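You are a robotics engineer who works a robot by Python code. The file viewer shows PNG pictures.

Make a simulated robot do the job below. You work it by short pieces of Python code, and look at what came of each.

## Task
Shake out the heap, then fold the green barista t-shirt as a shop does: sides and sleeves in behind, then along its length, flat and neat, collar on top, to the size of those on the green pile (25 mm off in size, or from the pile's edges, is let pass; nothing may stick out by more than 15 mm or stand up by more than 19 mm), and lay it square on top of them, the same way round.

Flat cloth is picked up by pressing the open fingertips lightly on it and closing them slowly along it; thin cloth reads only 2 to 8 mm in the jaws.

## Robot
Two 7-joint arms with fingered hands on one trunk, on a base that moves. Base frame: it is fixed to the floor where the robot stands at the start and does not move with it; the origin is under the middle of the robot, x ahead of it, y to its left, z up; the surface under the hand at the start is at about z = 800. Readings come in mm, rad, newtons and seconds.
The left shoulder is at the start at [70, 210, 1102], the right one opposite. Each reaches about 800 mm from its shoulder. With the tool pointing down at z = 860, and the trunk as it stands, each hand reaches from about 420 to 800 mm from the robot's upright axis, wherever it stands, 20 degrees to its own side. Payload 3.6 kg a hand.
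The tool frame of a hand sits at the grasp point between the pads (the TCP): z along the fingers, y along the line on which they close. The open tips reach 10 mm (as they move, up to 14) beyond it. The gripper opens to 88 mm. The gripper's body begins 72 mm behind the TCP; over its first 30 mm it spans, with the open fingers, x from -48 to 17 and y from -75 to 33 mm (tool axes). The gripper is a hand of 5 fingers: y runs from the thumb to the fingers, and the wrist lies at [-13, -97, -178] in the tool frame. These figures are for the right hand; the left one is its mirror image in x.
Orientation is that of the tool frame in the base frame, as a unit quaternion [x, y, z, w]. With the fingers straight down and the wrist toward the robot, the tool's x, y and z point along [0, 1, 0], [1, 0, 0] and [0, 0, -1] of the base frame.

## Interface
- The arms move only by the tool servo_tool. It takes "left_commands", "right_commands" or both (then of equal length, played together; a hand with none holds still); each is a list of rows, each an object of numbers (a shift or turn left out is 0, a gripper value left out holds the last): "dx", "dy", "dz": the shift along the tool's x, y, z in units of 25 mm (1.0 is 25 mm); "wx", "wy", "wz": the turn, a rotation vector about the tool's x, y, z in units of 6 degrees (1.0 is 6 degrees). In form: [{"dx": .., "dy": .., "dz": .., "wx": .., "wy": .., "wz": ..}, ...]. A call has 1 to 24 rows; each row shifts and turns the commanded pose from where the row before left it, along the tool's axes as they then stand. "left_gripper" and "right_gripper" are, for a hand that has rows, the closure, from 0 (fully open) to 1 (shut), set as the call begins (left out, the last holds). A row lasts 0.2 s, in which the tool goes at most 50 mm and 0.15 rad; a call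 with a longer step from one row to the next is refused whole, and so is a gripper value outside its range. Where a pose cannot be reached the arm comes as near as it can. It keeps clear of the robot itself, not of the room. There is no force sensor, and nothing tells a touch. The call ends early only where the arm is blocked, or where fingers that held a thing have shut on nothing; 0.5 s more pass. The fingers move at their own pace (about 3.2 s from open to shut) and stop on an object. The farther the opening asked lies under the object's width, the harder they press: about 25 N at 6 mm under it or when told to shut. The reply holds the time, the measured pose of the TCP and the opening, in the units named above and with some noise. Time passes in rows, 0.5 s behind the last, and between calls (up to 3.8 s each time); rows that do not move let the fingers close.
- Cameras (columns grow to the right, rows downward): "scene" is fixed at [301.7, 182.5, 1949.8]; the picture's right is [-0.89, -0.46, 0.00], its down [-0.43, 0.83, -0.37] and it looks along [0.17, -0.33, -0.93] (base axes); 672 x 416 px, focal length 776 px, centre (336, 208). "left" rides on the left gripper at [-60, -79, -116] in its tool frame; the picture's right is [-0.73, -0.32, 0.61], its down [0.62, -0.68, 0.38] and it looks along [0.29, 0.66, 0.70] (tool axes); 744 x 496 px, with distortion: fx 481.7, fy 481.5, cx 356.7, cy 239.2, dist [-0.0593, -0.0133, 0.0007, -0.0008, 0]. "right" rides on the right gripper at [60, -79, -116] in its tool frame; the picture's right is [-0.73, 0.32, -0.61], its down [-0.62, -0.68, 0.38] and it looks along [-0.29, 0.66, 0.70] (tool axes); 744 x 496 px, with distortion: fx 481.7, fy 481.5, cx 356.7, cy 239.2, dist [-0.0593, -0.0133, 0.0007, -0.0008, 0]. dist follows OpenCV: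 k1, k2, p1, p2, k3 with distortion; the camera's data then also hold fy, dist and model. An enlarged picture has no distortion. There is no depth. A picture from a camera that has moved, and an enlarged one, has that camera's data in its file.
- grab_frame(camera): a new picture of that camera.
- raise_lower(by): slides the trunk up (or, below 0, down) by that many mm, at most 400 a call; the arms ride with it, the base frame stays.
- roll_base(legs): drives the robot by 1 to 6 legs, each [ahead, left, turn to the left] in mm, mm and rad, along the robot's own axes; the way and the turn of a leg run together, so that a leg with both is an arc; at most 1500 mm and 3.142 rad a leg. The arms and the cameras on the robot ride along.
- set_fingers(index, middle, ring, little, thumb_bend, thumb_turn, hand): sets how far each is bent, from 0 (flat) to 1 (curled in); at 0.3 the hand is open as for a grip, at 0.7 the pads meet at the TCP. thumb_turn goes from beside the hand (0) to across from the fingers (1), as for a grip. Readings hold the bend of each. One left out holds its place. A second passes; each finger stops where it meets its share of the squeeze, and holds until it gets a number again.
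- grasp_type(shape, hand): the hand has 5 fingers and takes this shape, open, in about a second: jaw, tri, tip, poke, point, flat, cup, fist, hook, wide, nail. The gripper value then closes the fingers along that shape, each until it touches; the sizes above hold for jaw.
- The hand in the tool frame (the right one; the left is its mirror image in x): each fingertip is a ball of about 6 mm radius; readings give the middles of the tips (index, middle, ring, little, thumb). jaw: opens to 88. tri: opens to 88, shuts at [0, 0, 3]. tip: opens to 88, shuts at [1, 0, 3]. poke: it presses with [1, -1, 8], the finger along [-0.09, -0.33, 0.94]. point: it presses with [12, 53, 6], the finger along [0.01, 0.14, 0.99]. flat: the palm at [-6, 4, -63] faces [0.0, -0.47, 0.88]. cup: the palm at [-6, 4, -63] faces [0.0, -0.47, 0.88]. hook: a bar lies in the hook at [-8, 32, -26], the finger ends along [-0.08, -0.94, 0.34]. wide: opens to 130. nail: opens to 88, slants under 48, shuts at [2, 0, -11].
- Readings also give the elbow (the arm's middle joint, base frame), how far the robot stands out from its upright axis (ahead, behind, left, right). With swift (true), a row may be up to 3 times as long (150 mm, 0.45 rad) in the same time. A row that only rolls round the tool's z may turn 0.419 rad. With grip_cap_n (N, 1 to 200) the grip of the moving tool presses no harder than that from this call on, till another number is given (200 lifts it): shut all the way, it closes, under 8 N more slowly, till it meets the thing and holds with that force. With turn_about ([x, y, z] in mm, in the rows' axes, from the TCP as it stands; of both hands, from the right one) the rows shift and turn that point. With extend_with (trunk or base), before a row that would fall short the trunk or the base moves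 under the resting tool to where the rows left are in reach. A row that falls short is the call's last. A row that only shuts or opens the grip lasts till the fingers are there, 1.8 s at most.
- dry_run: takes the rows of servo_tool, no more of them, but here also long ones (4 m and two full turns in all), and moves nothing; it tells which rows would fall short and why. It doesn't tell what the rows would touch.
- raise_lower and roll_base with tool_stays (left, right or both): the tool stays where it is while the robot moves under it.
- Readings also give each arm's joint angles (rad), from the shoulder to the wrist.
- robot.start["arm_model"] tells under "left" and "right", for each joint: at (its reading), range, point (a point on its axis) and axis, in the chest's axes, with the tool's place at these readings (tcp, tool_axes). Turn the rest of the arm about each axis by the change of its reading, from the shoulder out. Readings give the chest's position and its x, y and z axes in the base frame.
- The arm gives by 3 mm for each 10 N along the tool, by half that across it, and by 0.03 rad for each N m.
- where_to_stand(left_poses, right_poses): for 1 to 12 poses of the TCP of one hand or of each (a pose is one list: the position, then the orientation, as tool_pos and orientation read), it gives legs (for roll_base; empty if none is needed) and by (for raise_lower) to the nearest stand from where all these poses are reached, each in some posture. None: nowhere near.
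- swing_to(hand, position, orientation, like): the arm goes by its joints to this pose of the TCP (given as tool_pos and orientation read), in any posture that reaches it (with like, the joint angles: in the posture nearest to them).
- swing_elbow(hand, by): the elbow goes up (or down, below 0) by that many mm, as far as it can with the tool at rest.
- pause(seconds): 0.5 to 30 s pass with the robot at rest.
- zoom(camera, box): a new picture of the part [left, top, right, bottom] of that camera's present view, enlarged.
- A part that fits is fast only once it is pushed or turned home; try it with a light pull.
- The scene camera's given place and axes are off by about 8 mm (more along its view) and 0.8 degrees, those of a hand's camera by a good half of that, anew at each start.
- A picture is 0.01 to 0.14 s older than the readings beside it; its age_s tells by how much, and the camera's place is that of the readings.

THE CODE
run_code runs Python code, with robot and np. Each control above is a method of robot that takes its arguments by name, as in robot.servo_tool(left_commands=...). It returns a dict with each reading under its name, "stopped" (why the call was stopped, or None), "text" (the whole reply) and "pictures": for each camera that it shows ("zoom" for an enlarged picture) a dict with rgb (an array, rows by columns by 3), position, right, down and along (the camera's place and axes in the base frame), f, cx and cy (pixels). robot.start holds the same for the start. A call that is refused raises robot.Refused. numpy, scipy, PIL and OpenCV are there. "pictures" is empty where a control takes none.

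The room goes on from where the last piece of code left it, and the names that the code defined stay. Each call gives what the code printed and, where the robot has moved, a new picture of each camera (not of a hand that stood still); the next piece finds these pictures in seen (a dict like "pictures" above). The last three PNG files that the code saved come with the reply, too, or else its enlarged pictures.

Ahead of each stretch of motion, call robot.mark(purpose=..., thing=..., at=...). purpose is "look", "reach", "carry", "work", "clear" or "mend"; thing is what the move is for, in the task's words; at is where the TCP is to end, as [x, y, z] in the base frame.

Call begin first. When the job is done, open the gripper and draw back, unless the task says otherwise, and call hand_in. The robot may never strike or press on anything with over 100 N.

Request:
begin()

```text
The code runs in /workdir/runs/start0.
time_s: 0.0
left_tool_pos: [477.0, 69.3, 1085.7]
left_orientation: [0.707, 0.707, 0.0, -0.001]
left_opening: 87.8
left_shape: jaw
left_bend: [0.3, 0.3, 0.3, 0.3, 0.3, 0.97]
left_fingertips: [[-5.0, 49.0, 1.6], [8.2, 50.2, 3.8], [23.5, 49.9, -0.1], [35.7, 47.3, -16.4], [0.0, -49.3, 1.0]]
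left_joint angles: [2.449, 0.541, -2.021, 2.009, 1.618, -1.19, 1.414]
left_elbow: [256.0, 346.0, 1307.0]
right_tool_pos: [481.5, -303.0, 1032.2]
right_orientation: [0.707, 0.707, -0.001, -0.001]
right_opening: 87.8
right_shape: jaw
right_bend: [0.3, 0.3, 0.3, 0.3, 0.3, 0.97]
right_fingertips: [[5.6, 48.7, 2.0], [-8.8, 49.6, 3.3], [-23.0, 50.3, 0.0], [-36.0, 48.7, -16.2], [-0.2, -49.7, 1.1]]
right_joint angles: [2.44, 1.274, -2.178, 2.107, 1.419, -1.201, 0.841]
right_elbow: [155.0, -497.0, 1178.0]
trunk travel left (down, up): [-638.0, 302.0]
robot x, y, heading: [3.7, 0.3, 0.002]
stands out: [540.0, 270.0, 420.0, 570.0]
chest position: [2.6, -1.0, 1102.1]
chest axes: [[1.0, 0.0, -0.0023], [0.0, 1.0, 0.0009], [0.0023, -0.0009, 1.0]]
at 0 s; pictures: scene, right, left
```

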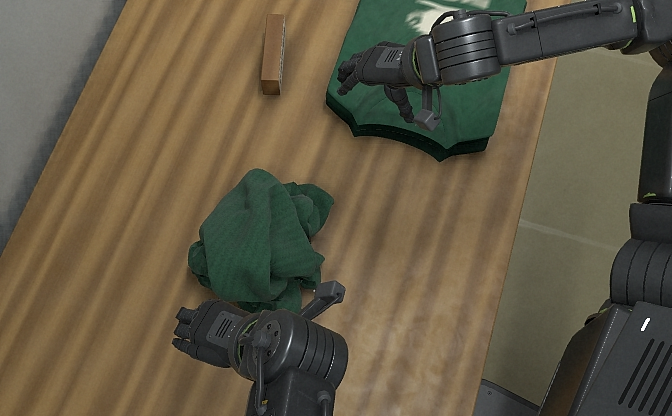

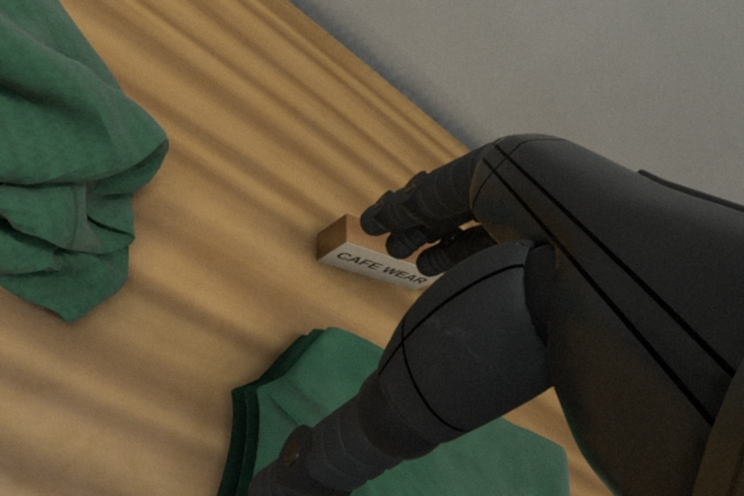

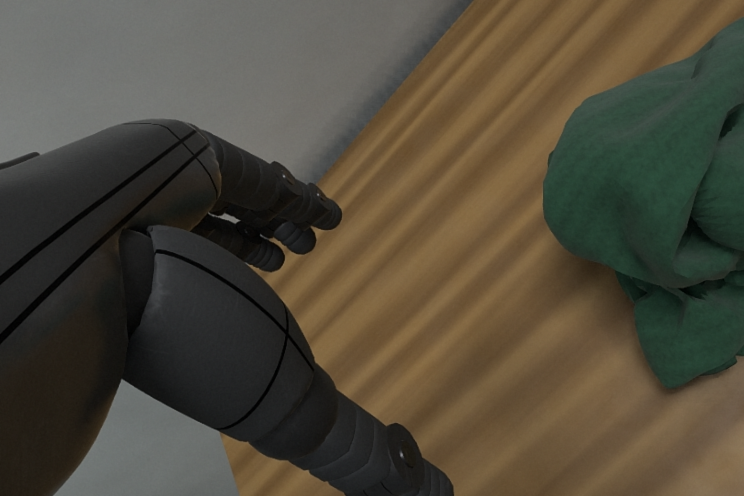

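```python
import json
print(robot.start.keys())
for k,v in robot.start.items():
    if k not in ('pictures','text'): print(k, v)
for c,p in robot.start['pictures'].items():
    print(c,{k:(v if k!='rgb' else v.shape) for k,v in p.items()})
print([m for m in dir(robot) if not m.startswith('_')])
r=robot.zoom(camera='scene',box=[150,140,380,330])
r=robot.zoom(camera='scene',box=[290,0,560,190])
```

```text
dict_keys(['stopped', 'text', 'time_s', 'left_tool_pos', 'left_orientation', 'left_opening', 'left_shape', 'left_bend', 'left_fingertips', 'left_joint angles', 'left_elbow', 'right_tool_pos', 'right_orientation', 'right_opening', 'right_shape', 'right_bend', 'right_fingertips', 'right_joint angles', 'right_elbow', 'trunk travel left (down, up)', 'robot x, y, heading', 'stands out', 'chest position', 'chest axes', 'pictures', 'arm_model'])
stopped None
time_s 0.0
left_tool_pos [477.0, 69.3, 1085.7]
left_orientation [0.707, 0.707, 0.0, -0.001]
left_opening 87.8
left_shape jaw
left_bend [0.3, 0.3, 0.3, 0.3, 0.3, 0.97]
left_fingertips [[-5.0, 49.0, 1.6], [8.2, 50.2, 3.8], [23.5, 49.9, -0.1], [35.7, 47.3, -16.4], [0.0, -49.3, 1.0]]
left_joint angles [2.449, 0.541, -2.021, 2.009, 1.618, -1.19, 1.414]
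left_elbow [256.0, 346.0, 1307.0]
right_tool_pos [481.5, -303.0, 1032.2]
right_orientation [0.707, 0.707, -0.001, -0.001]
right_opening 87.8
right_shape jaw
right_bend [0.3, 0.3, 0.3, 0.3, 0.3, 0.97]
right_fingertips [[5.6, 48.7, 2.0], [-8.8, 49.6, 3.3], [-23.0, 50.3, 0.0], [-36.0, 48.7, -16.2], [-0.2, -49.7, 1.1]]
right_joint angles [2.44, 1.274, -2.178, 2.107, 1.419, -1.201, 0.841]
right_elbow [155.0, -497.0, 1178.0]
trunk travel left (down, up) [-638.0, 302.0]
robot x, y, heading [3.7, 0.3, 0.002]
stands out [540.0, 270.0, 420.0, 570.0]
chest position [2.6, -1.0, 1102.1]
chest axes [[1.0, 0.0, -0.0023], [0.0, 1.0, 0.0009], [0.0023, -0.0009, 1.0]]
arm_model {'left': {'at': [2.44957, 0.54053, -2.02196, 2.00852, 1.61809, -1.19084, 1.41389], 'range': [[-1.15192, 2.96706], [-0.40143, 2.56563], [-2.56563, 2.56563], [0.03491, 2.51327], [-2.86234, 2.86234], [-1.41372, 1.41372], [-3.00197, 3.00197]], 'point': [[67.5, 143.3, 0.2], [67.5, 211.2, 0.1], [117.7, 258.7, 60.9], [253.2, 346.8, 205.2], [307.1, 265.4, 204.3], [374.5, 83.8, 163.3], [407.7, 83.8, 119.5]], 'axis': [[0.0, -1.0, 0.0009], [-0.7714, 0.0006, 0.6364], [-0.5456, -0.5152, -0.6609], [0.5514, 0.3732, -0.7461], [-0.3403, 0.9172, 0.2072], [-0.7868, -0.1571, -0.5968], [-0.6043, 0.0001, 0.7967]], 'slides': [False, False, False, False, False, False, False], 'tcp': [471.9, 71.2, -14.2], 'tool_axes': [[-0.0006, 1.0, -0.0006], [1.0, 0.0006, 0.0032], [0.0032, -0.0006, -1.0]]}, 'right': {'at': [2.43997, 1.27409, -2.17747, 2.10714, 1.4193, -1.20061, 0.84125], 'range': [[-1.15192, 2.96706], [-0.40143, 2.56563], [-2.56563, 2.56563], [0.03491, 2.51327], [-2.86234, 2.86234], [-1.41372, 1.41372], [-3.00197, 3.00197]], 'point': [[67.5, -141.4, 0.4], [67.5, -209.3, 0.5], [84.8, -297.3, 21.1], [152.6, -495.6, 76.2], [237.8, -451.2, 93.3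], [379.1, -313.6, 110.5], [412.4, -313.6, 66.7]], 'axis': [[0.0, -1.0, 0.0009], [0.7653, -0.0006, -0.6437], [0.1882, -0.9561, 0.2245], [-0.2778, 0.1675, 0.9459], [0.7136, 0.6952, 0.0865], [0.5938, -0.6658, 0.4518], [0.6047, -0.0011, -0.7964]], 'slides': [False, False, False, False, False, False, False], 'tcp': [476.7, -301.2, -67.0], 'tool_axes': [[-0.0001, 1.0, -0.0015], [1.0, 0.0001, 0.0037], [0.0037, -0.0015, -1.0]]}}
scene {'position': array([ 301.7,  182.5, 1949.8]), 'right': array([-0.8889, -0.458 ,  0.    ]), 'down': array([-0.4261,  0.8269, -0.367 ]), 'along': array([ 0.1681, -0.3262, -0.9302]), 'f': 776.3, 'cx': 336.0, 'cy': 208.0, 'age_s': 0.113, 'rgb': (416, 672, 3)}
right {'position': array([ 403.4, -242.8, 1148.6]), 'right': array([ 0.3231, -0.7254,  0.6077]), 'down': array([-0.6818, -0.6238, -0.3821]), 'along': array([ 0.6564, -0.2909, -0.6961]), 'f': 481.7, 'cx': 356.7, 'cy': 239.2, 'fy': 481.5, 'dist': array([-0.0593, -0.0133,  0.0007, -0.0008,  0.    ]), 'model': 'radial', 'age_s': 0.112, 'rgb': (496, 744, 3)}
left {'position': array([ 398.4,    8.8, 1201.8]), 'right': array([-0.3236, -0.7262, -0.6065]), 'down': array([-0.6819,  0.6234, -0.3826]), 'along': array([ 0.656 ,  0.2898, -0.697 ]), 'f': 481.7, 'cx': 356.7, 'cy': 239.2, 'fy': 481.5, 'dist': array([-0.0593, -0.0133,  0.0007, -0.0008,  0.    ]), 'model': 'radial', 'age_s': 0.116, 'rgb': (496, 744, 3)}
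['Refused', 'start']
at 0 s; pictures: 002_zoom.png, 003_zoom.png
```

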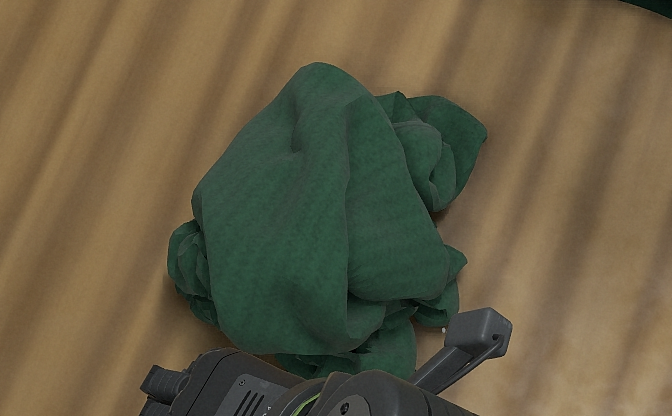

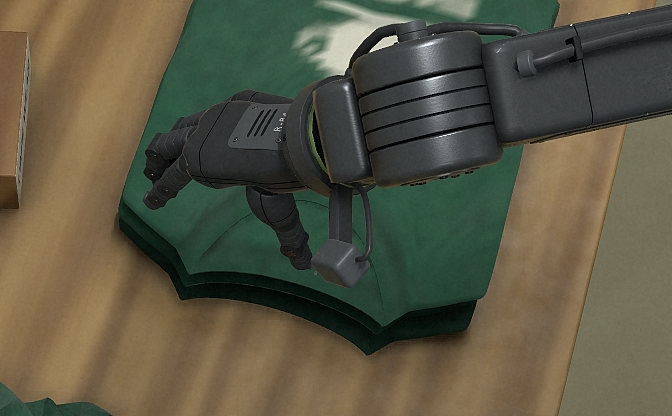

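```python
import numpy as np, cv2
from PIL import Image, ImageDraw
from scipy.spatial.transform import Rotation as Rot
def proj(p,P):
    P=np.asarray(P,float); d=P-np.asarray(p['position'])
    x=d@np.asarray(p['right']); y=d@np.asarray(p['down']); z=d@np.asarray(p['along'])
    x=x/z;y=y/z
    if p.get('dist') is not None:
        k1,k2,p1,p2,k3=p['dist']; r2=x*x+y*y
        rad=1+k1*r2+k2*r2*r2+k3*r2**3
        x,y=x*rad+2*p1*x*y+p2*(r2+2*x*x), y*rad+p1*(r2+2*y*y)+2*p2*x*y
        bad=(r2>1.6)|(z<=0)
        x=np.where(bad,-99,x)
    return np.stack([p['cx']+p['f']*x,p['cy']+p.get('fy',p['f'])*y],-1)
def ray(p,u,v):
    x=(u-p['cx'])/p['f']; y=(v-p['cy'])/p.get('fy',p['f'])
    if p.get('dist') is not None:
        K=np.array([[p['f'],0,p['cx']],[0,p.get('fy',p['f']),p['cy']],[0,0,1.]])
        x,y=cv2.undistortPoints(np.array([[[u,v]]],float),K,np.array(p['dist'],float)).ravel()
    d=x*np.asarray(p['right'])+y*np.asarray(p['down'])+np.asarray(p['along'])
    return np.asarray(p['position'],float),d/np.linalg.norm(d)
def onz(p,u,v,z=800):
    o,d=ray(p,u,v); return o+d*(z-o[2])/d[2]
def tri(*rays):
    A=np.zeros((3,3));b=np.zeros(3)
    for o,d in rays:
        M=np.eye(3)-np.outer(d,d);A+=M;b+=M@o
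    X=np.linalg.solve(A,b)
    return X,[float(np.linalg.norm(np.cross(X-o,d))) for o,d in rays]
def ortho(p,z=800,xr=(200,1000),yr=(-700,600),s=1.0,grid=100,name=None,gain=1.0):
    # image: up = +x, left = +y
    H=int((xr[1]-xr[0])*s);W=int((yr[1]-yr[0])*s)
    X=xr[1]-(np.arange(H)+.5)/s; Y=yr[1]-(np.arange(W)+.5)/s
    P=np.stack([np.repeat(X[:,None],W,1),np.repeat(Y[None],H,0),np.full((H,W),float(z))],-1)
    uv=proj(p,P).astype(np.float32)
    im=cv2.remap(np.ascontiguousarray(p['rgb']),uv[...,0]-.5,uv[...,1]-.5,cv2.INTER_CUBIC)
    im=np.clip(im.astype(float)*gain,0,255).astype(np.uint8)
    I=Image.fromarray(im)
    if grid:
        D=ImageDraw.Draw(I,'RGBA')
        for x in range(int(np.ceil(xr[0]/grid))*grid,xr[1]+1,grid):
            D.line([(0,(xr[1]-x)*s),(W,(xr[1]-x)*s)],fill=(255,255,255,60)); D.text((2,(xr[1]-x)*s),str(x),fill=(255,255,0))
        for y in range(int(np.ceil(yr[0]/grid))*grid,yr[1]+1,grid):
            D.line([((yr[1]-y)*s,0),((yr[1]-y)*s,H)],fill=(255,255,255,60)); D.text(((yr[1]-y)*s+2,2),str(y),fill=(255,255,0))
    if name: I.save(name)
    return I
S0=robot.start['pictures']
ortho(S0['scene'],xr=(100,1100),yr=(-800,600),s=0.9,name='o1.png')
ortho(S0['right'],xr=(100,1100),yr=(-800,600),s=0.9,name='o2.png')
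ortho(S0['left'],xr=(100,1100),yr=(-800,600),s=0.9,name='o3.png')
```

```text
at 0 s; pictures: o1.png, o2.png, o3.png
```

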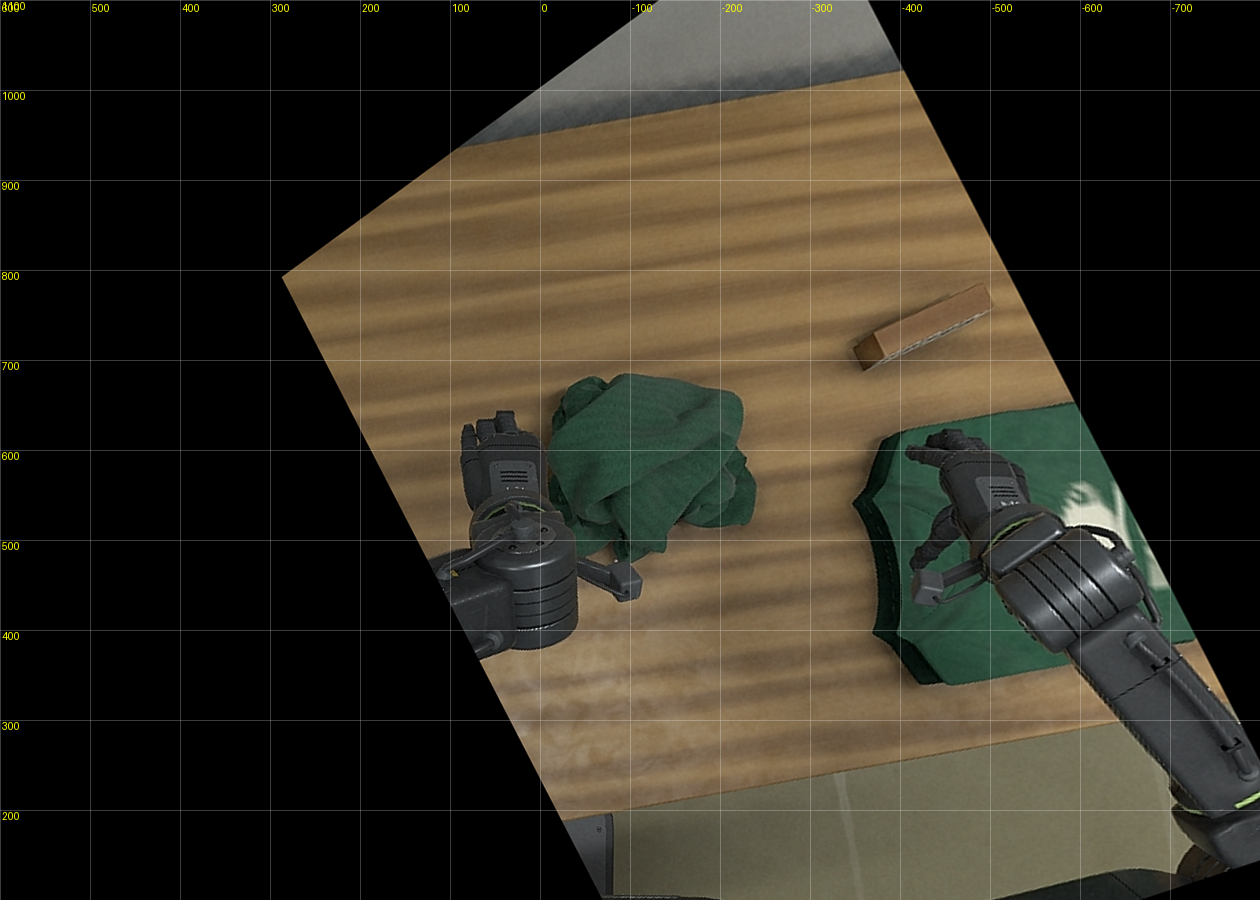

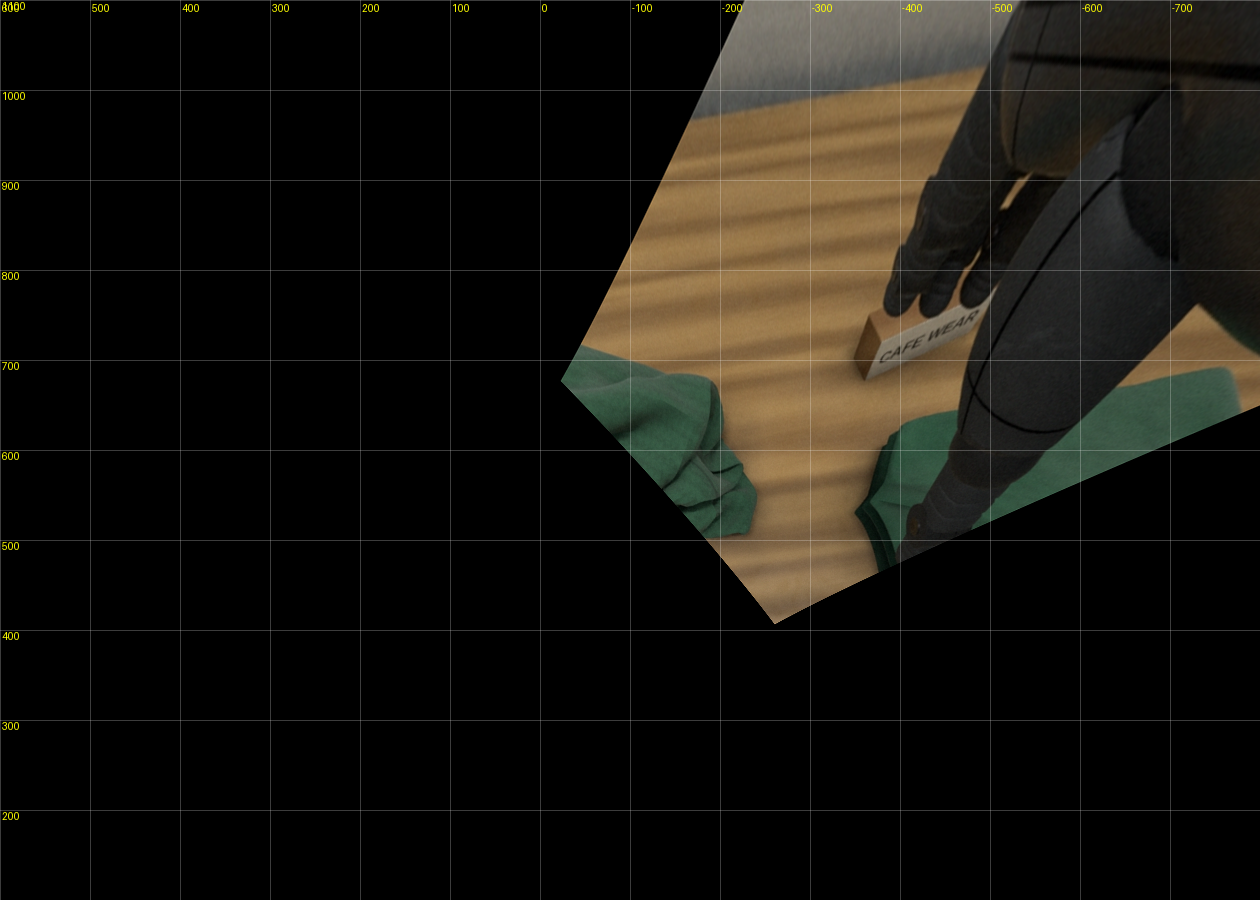

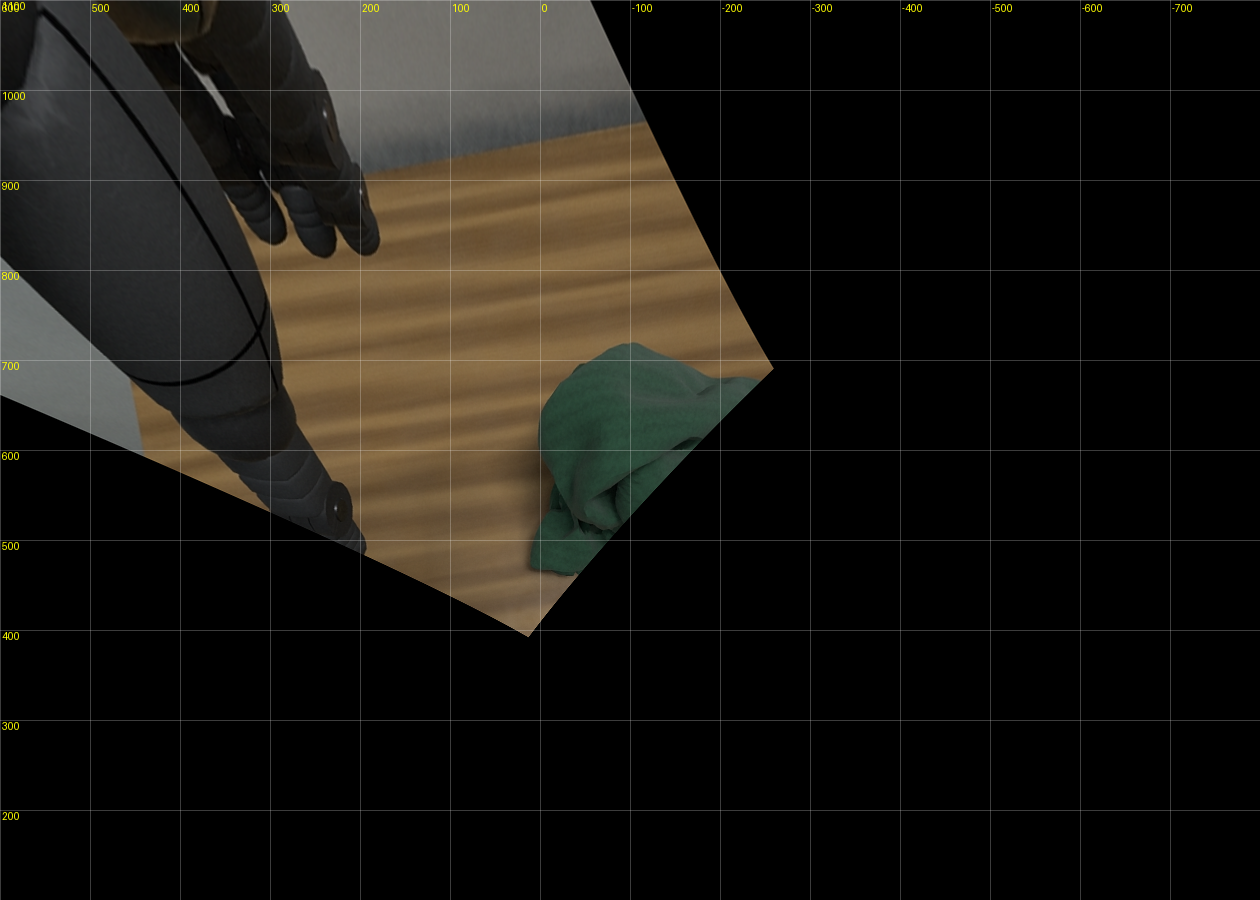

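```python
def enh(rgb,gamma=0.7,gain=1.3):
    a=(np.clip(rgb/255.*gain,0,1))**gamma
    return (a*255).astype(np.uint8)
def zm(cam,box,name=None,gamma=0.8,gain=1.5,up=1.5):
    r=robot.zoom(camera=cam,box=[int(b) for b in box]); p=r['pictures']['zoom']
    if name:
        im=Image.fromarray(enh(p['rgb'],gamma,gain))
        if up!=1: im=im.resize((int(im.width*up),int(im.height*up)),Image.LANCZOS)
        im.save(name)
    return p
za=zm('scene',[180,160,345,320],'a.png',up=2)
zb=zm('right',[0,40,260,340],'b.png')
zc=zm('left',[520,100,744,400],'c.png')
print({k:v for k,v in za.items() if k!='rgb'},za['rgb'].shape)
```

```text
{'position': array([ 301.7,  182.5, 1949.8]), 'right': array([-0.8889, -0.458 ,  0.    ]), 'down': array([-0.4261,  0.8269, -0.367 ]), 'along': array([ 0.1681, -0.3262, -0.9302]), 'f': 2018.3, 'cx': 527.1, 'cy': 124.8, 'age_s': 0.113} (416, 672, 3)
at 0 s; pictures: a.png, b.png, c.png
```

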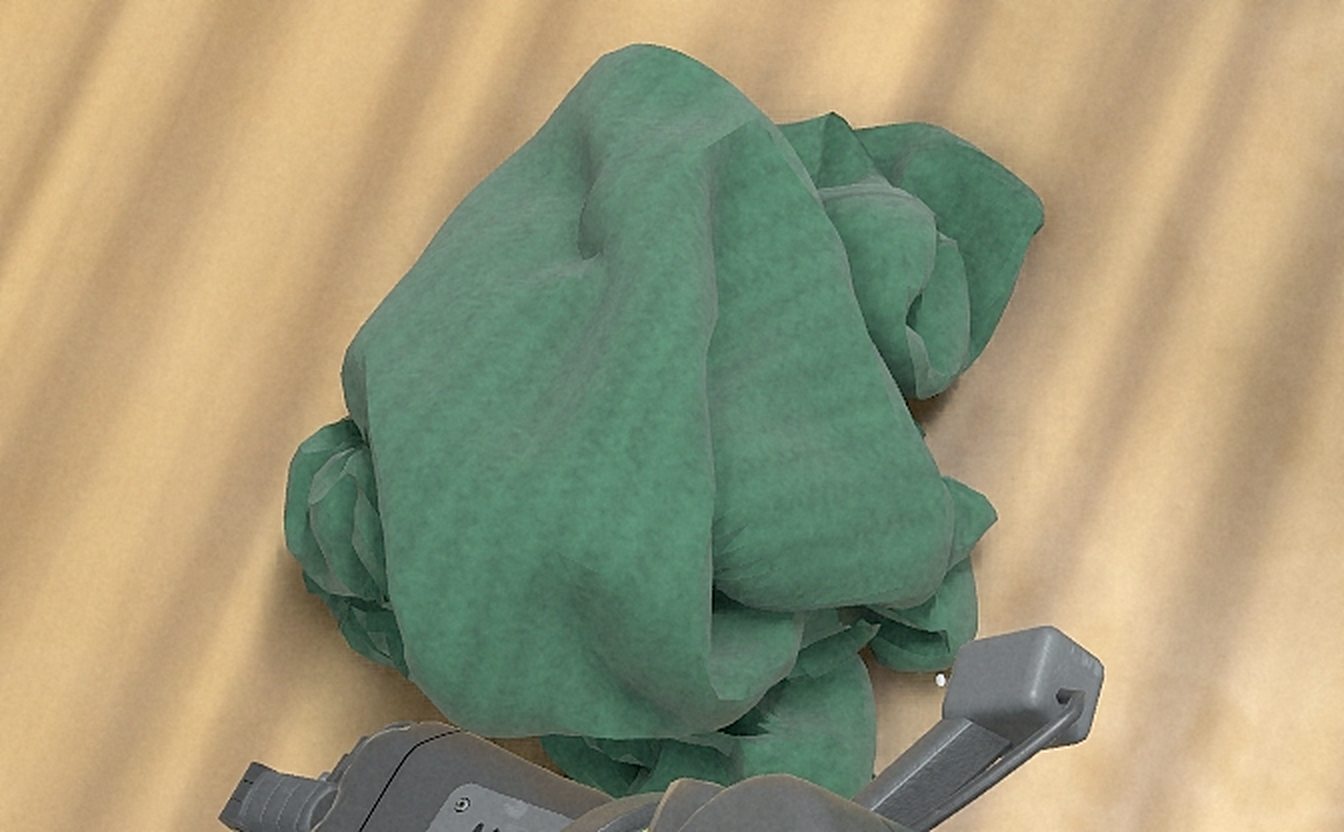

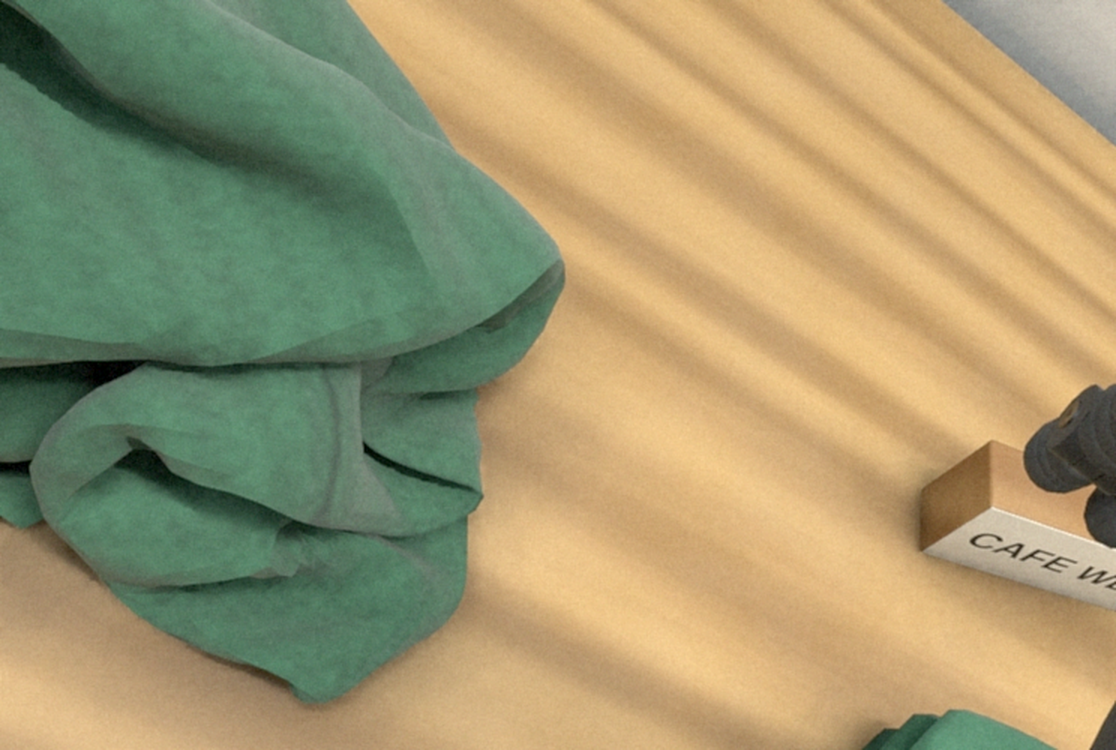

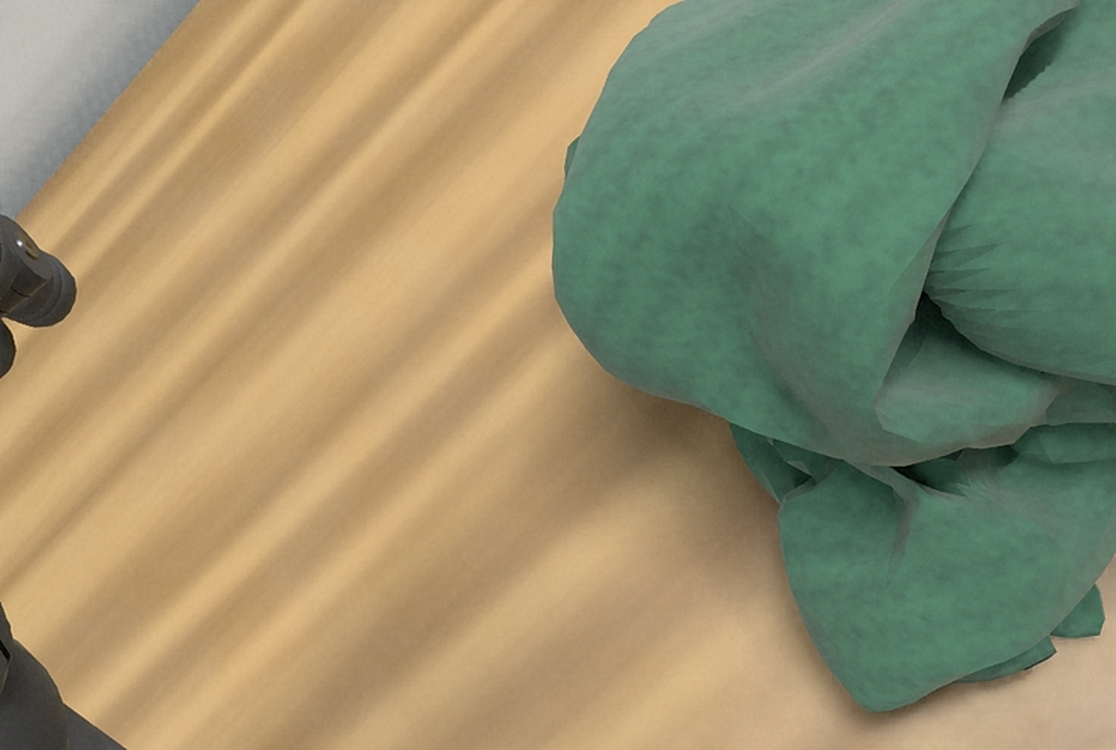

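```python
zd=zm('scene',[255,165,367,235],'a.png',up=2,gain=1.8,gamma=1.0)
ze=zm('right',[0,160,180,330],'b.png',up=1.6,gain=1.8,gamma=1.0)
print('collar',tri(ray(za,885/2,185/2),ray(zb,358/1.5,440/1.5)))
print('tip',tri(ray(za,1043/2,222/2),ray(zb,310/1.5,700/1.5)))
print('loop',tri(ray(za,925/2,397/2),ray(zb,30/1.5,470/1.5)))
print('top far',tri(ray(za,630/2,45/2),ray(zb,563/1.5,260/1.5)))
print('fold left',tri(ray(za,715/2,695/2),ray(zc,880/1.5,420/1.5)))
print('fold left2',tri(ray(za,715/2,590/2),ray(zc,925/1.5,295/1.5)))
```

```text
collar (array([ 552.2304913 , -197.09777309,  851.21981608]), [1.8114212921086856, 1.8114212921087227])
tip (array([ 513.95659912, -228.66987552,  791.60777771]), [4.42031072062466, 4.420310720624558])
loop (array([ 512.46320935, -150.45637761,  828.94180824]), [4.263432260458729, 4.263432260458713])
top far (array([ 640.02504742, -200.30073474,  851.63953297]), [3.4545196682033255, 3.4545196682030554])
fold left (array([528.85058117, -45.68309965, 824.40449884]), [0.4181164883097526, 0.4181164883097219])
fold left2 (array([534.71559259, -66.50376331, 867.16794039]), [3.3869001282121083, 3.38690012821213])
at 0 s; pictures: a.png, b.png
```

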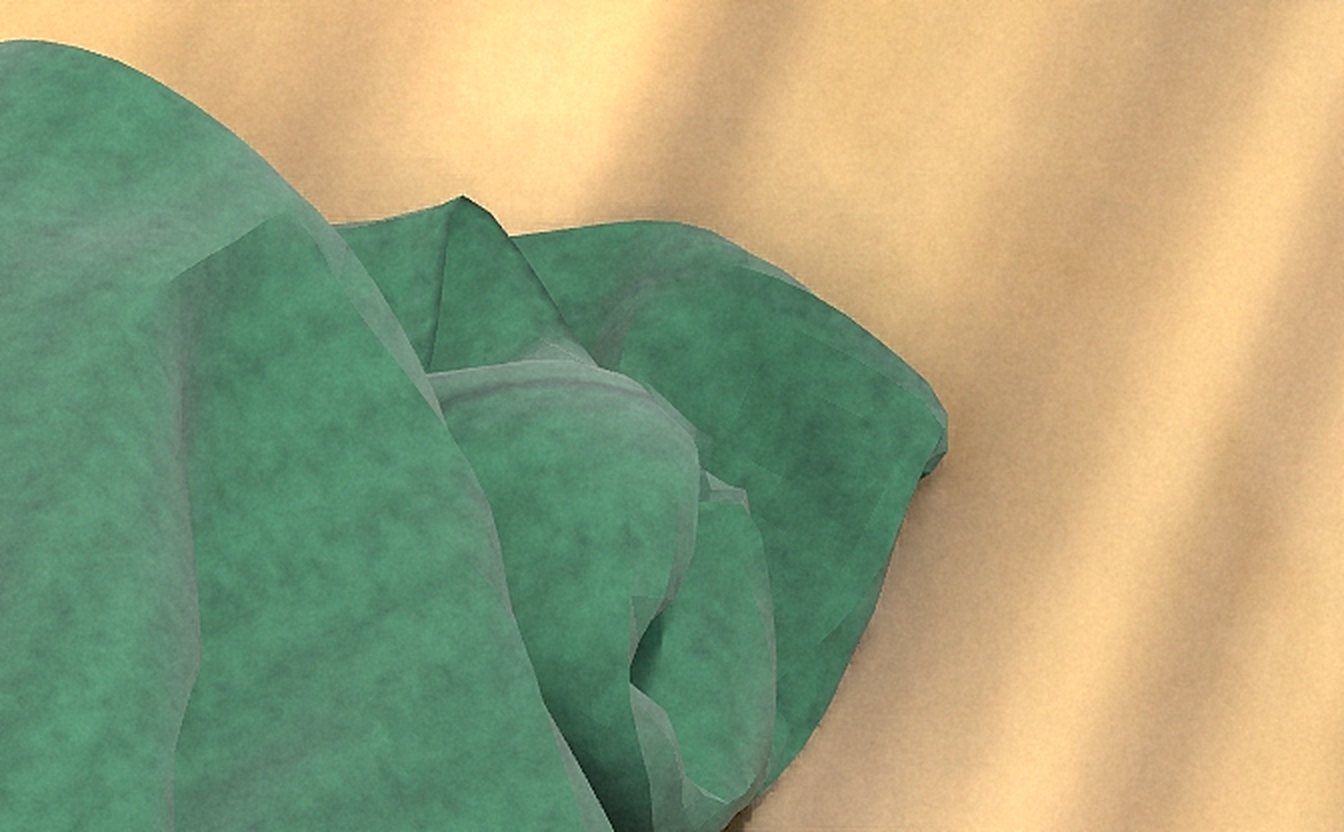

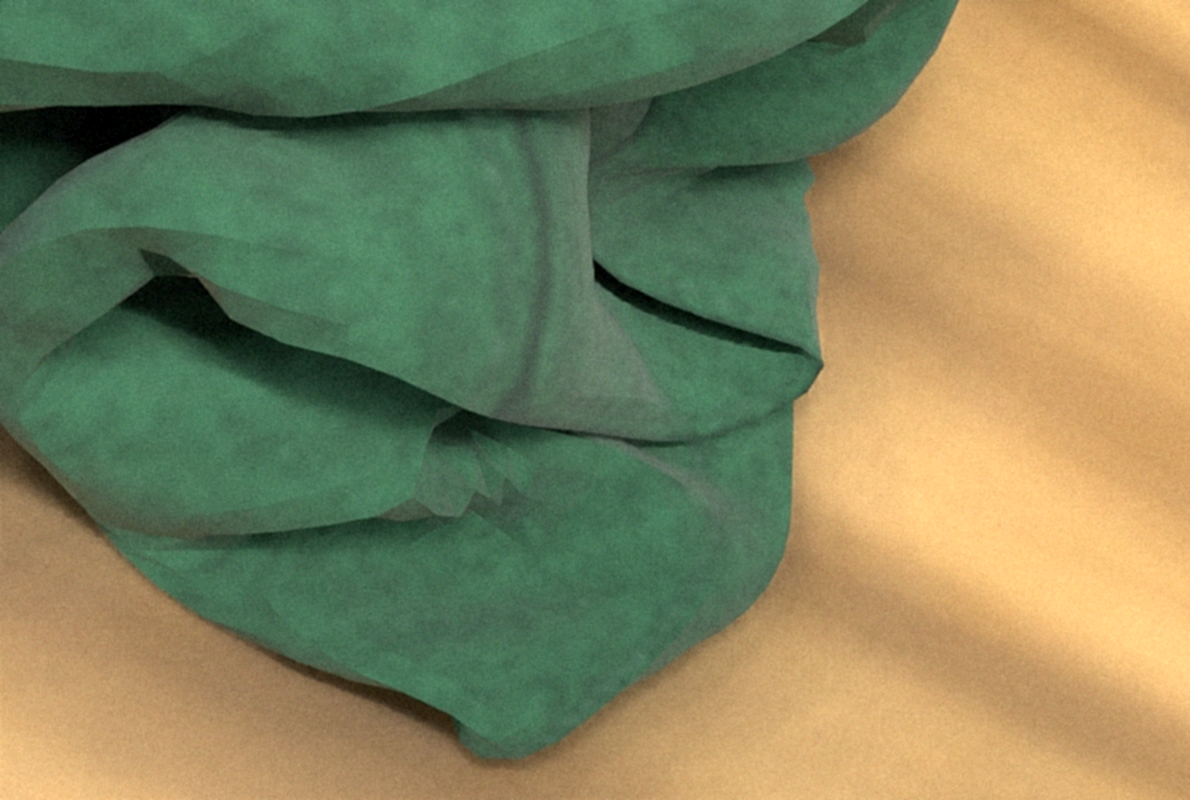

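```python
def pose(r,h): return np.array(r[h+'_tool_pos'],float), Rot.from_quat(r[h+'_orientation']).as_matrix()
def tips(r,h):
    p,R=pose(r,h); return p+np.array(r[h+'_fingertips'])@R.T
def overlay(p,pts,name,up=2,gain=1.8,gamma=0.8,rad=None,labels=None):
    im=Image.fromarray(enh(p['rgb'],gamma,gain)); im=im.resize((int(im.width*up),int(im.height*up)),Image.LANCZOS)
    D=ImageDraw.Draw(im)
    for i,P in enumerate(pts):
        u,v=proj(p,P)*up
        d=(np.asarray(P)-p['position'])@p['along']
        rr=(rad*p['f']/d*up) if rad else 4
        D.ellipse([u-rr,v-rr,u+rr,v+rr],outline=(255,0,0))
        if labels: D.text((u+rr+2,v),str(labels[i]),fill=(255,255,0))
    im.save(name)
z1=zm('scene',[325,40,445,140]); overlay(z1,tips(robot.start,'right'),'a.png',rad=6)
z2=zm('scene',[150,285,262,365]); overlay(z2,tips(robot.start,'left'),'b.png',rad=6)
overlay(S0['right'],tips(robot.start,'right'),'c.png',rad=6,up=1.5)
```

```text
at 0 s; pictures: a.png, b.png, c.png
```

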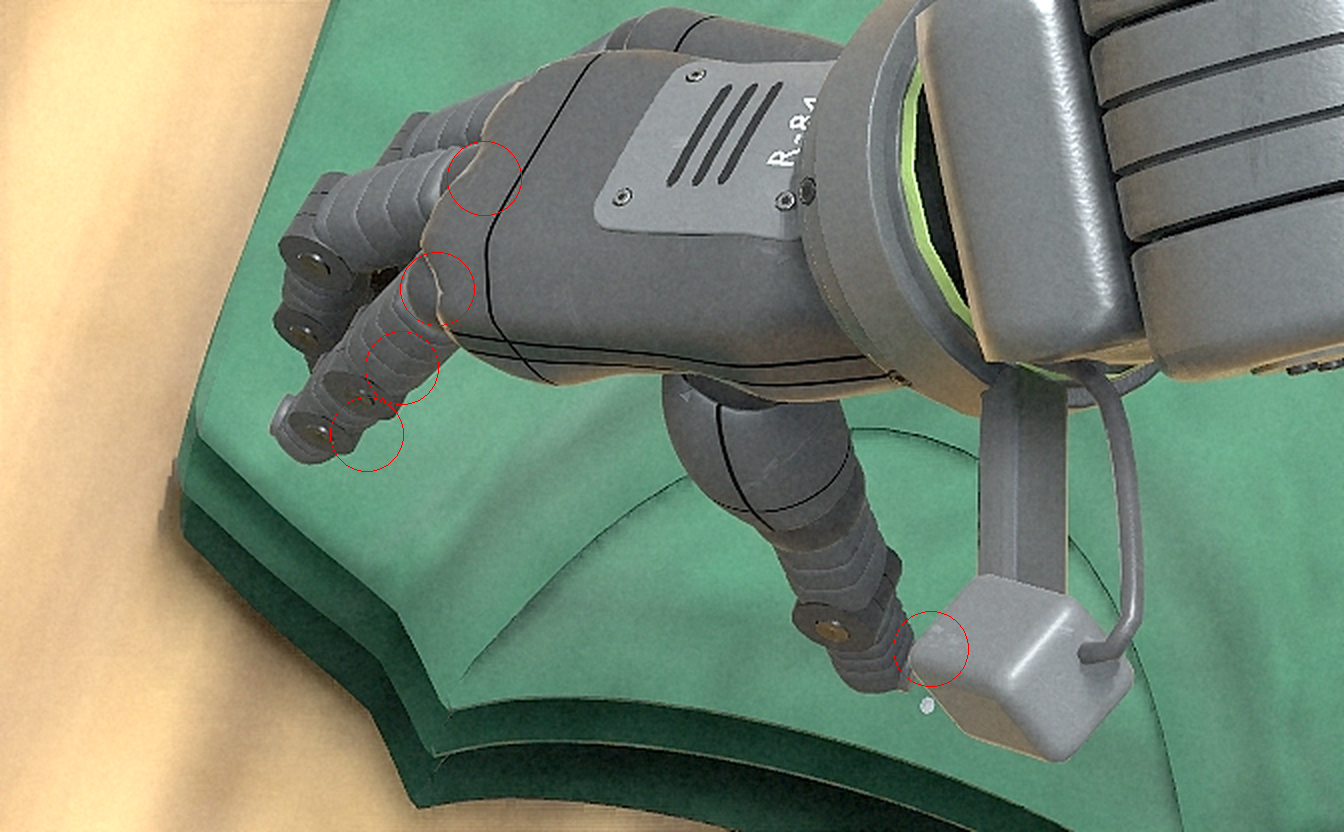

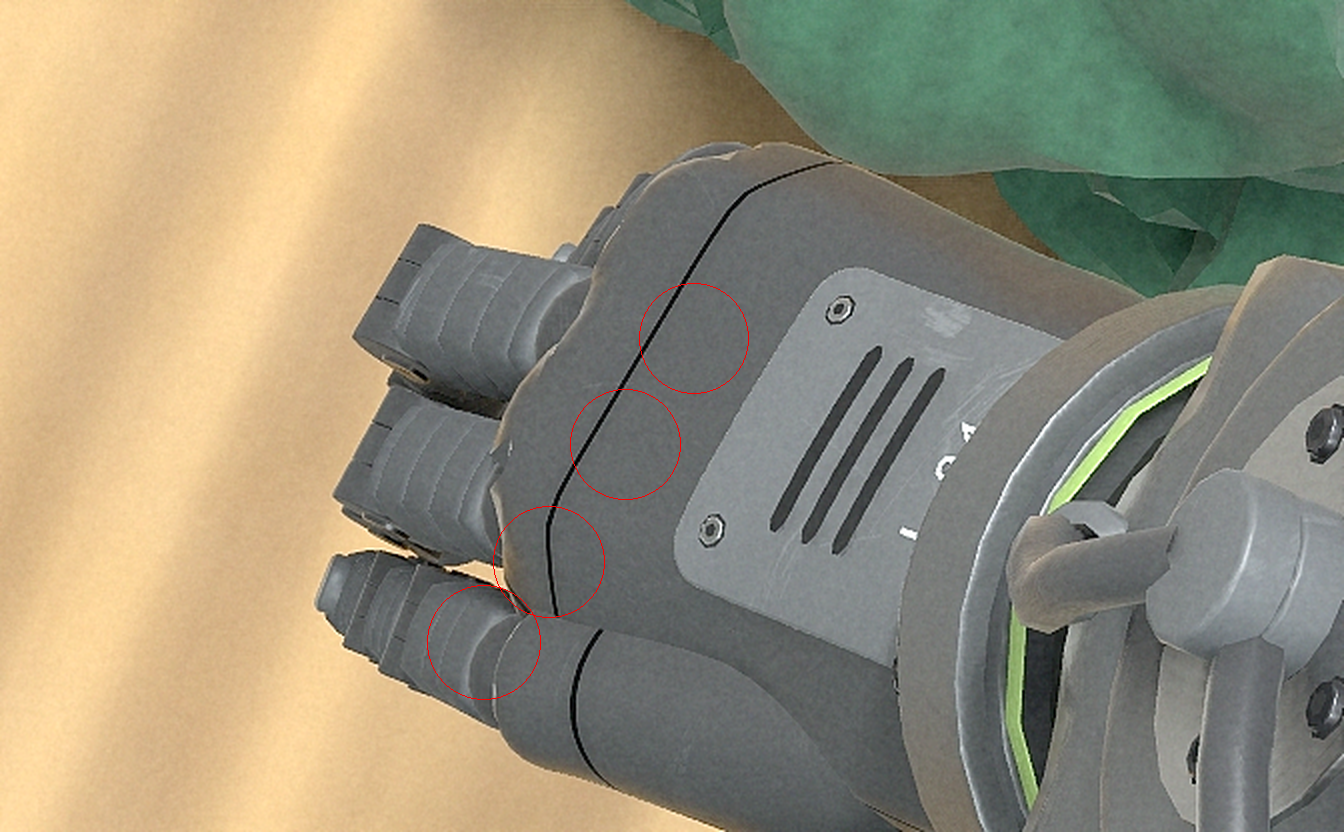

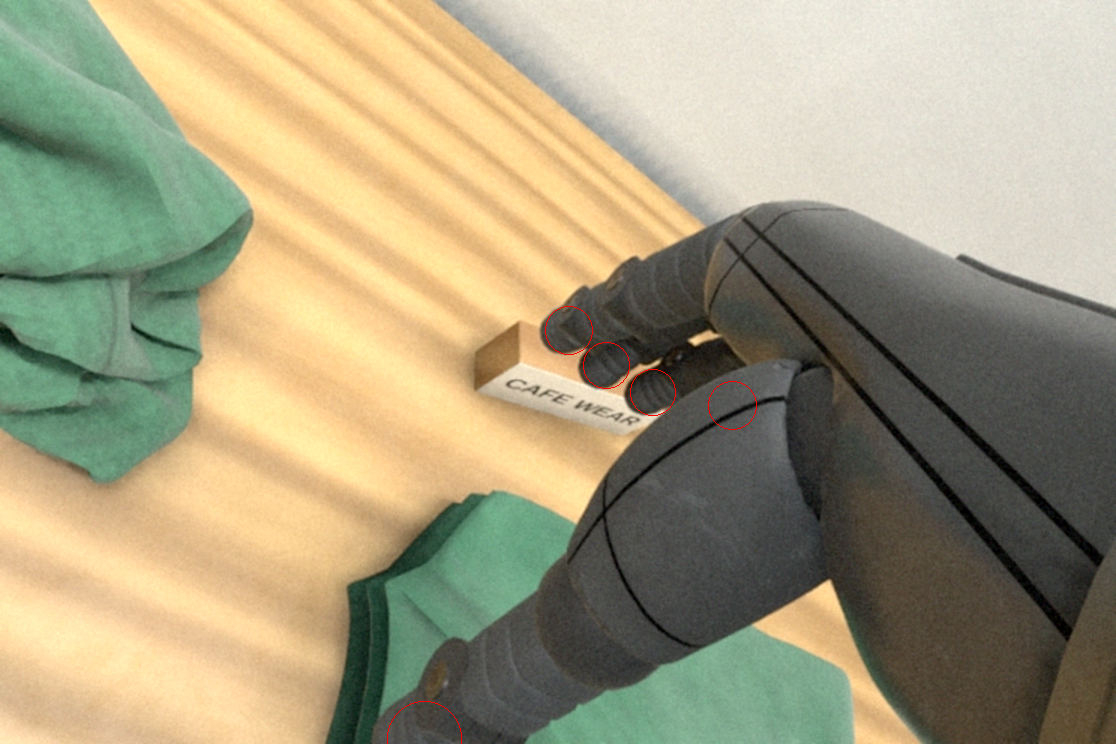

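```python
SC={'rv':np.array([0,0,0.]),'dp':np.zeros(3)}
def fixs(p):
    q=dict(p); Rm=Rot.from_rotvec(SC['rv']).as_matrix()
    for k in ('right','down','along'): q[k]=Rm@np.asarray(p[k])
    q['position']=np.asarray(p['position'])+SC['dp']; return q
SC['rv']=np.asarray(S0['scene']['down'])*0.0091
print(proj(fixs(z1),tips(robot.start,'right'))*2, proj(fixs(z1),S0['right']['position'])*2)
print(proj(fixs(za),S0['left']['position'])*2)
for n,a,b in [('neck',(465,197),(820,370)),('s0',(600,365),(660,440)),('s1',(697,440),(500,415)),('s2',(632,680),(140,255)),('loop',(715,810),(10,420)),('tip',(945,430),(500,755)),('e',(745,490),(465,515)),('under',(432,372),(590,110))]:
    print(n,tri(ray(fixs(zd),a[0]/2,a[1]/2),ray(ze,b[0]/1.6,b[1]/1.6)))
ortho(fixs(za),z=835,xr=(430,730),yr=(-300,50),s=3,grid=25,name='a.png',gain=2)
```

```text
[[308.20566592 434.80946422]
 [343.05378427 368.18950852]
 [378.66685976 289.00034211]
 [425.72237388 178.45580193]
 [871.71472907 649.78881728]] [953.07963113 674.80515181]
[983.84287489 720.5773654 ]
neck (array([ 574.98140665, -227.07826343,  819.83350447]), [1.586143074530735, 1.5861430745308756])
s0 (array([ 550.12507575, -216.18035904,  817.24912302]), [0.613687445844234, 0.6136874458439479])
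s1 (array([ 527.76652489, -202.42789551,  846.18565167]), [0.5811504609624026, 0.5811504609622588])
s2 (array([ 515.94632733, -164.90484936,  858.21049423]), [0.957527444906557, 0.9575274449065041])
loop (array([ 502.72681735, -162.93573478,  829.52483854]), [1.9651834357598237, 1.9651834357597964])
tip (array([ 504.32349685, -229.65568427,  813.07788463]), [1.0681224718793976, 1.0681224718793785])
e (array([ 522.6305269 , -205.91877822,  825.83544508]), [0.12918400840922112, 0.12918400840938996])
under (array([ 556.80818414, -186.75193232,  871.01918047]), [0.6630484232529952, 0.6630484232530468])
at 0 s; pictures: a.png
```

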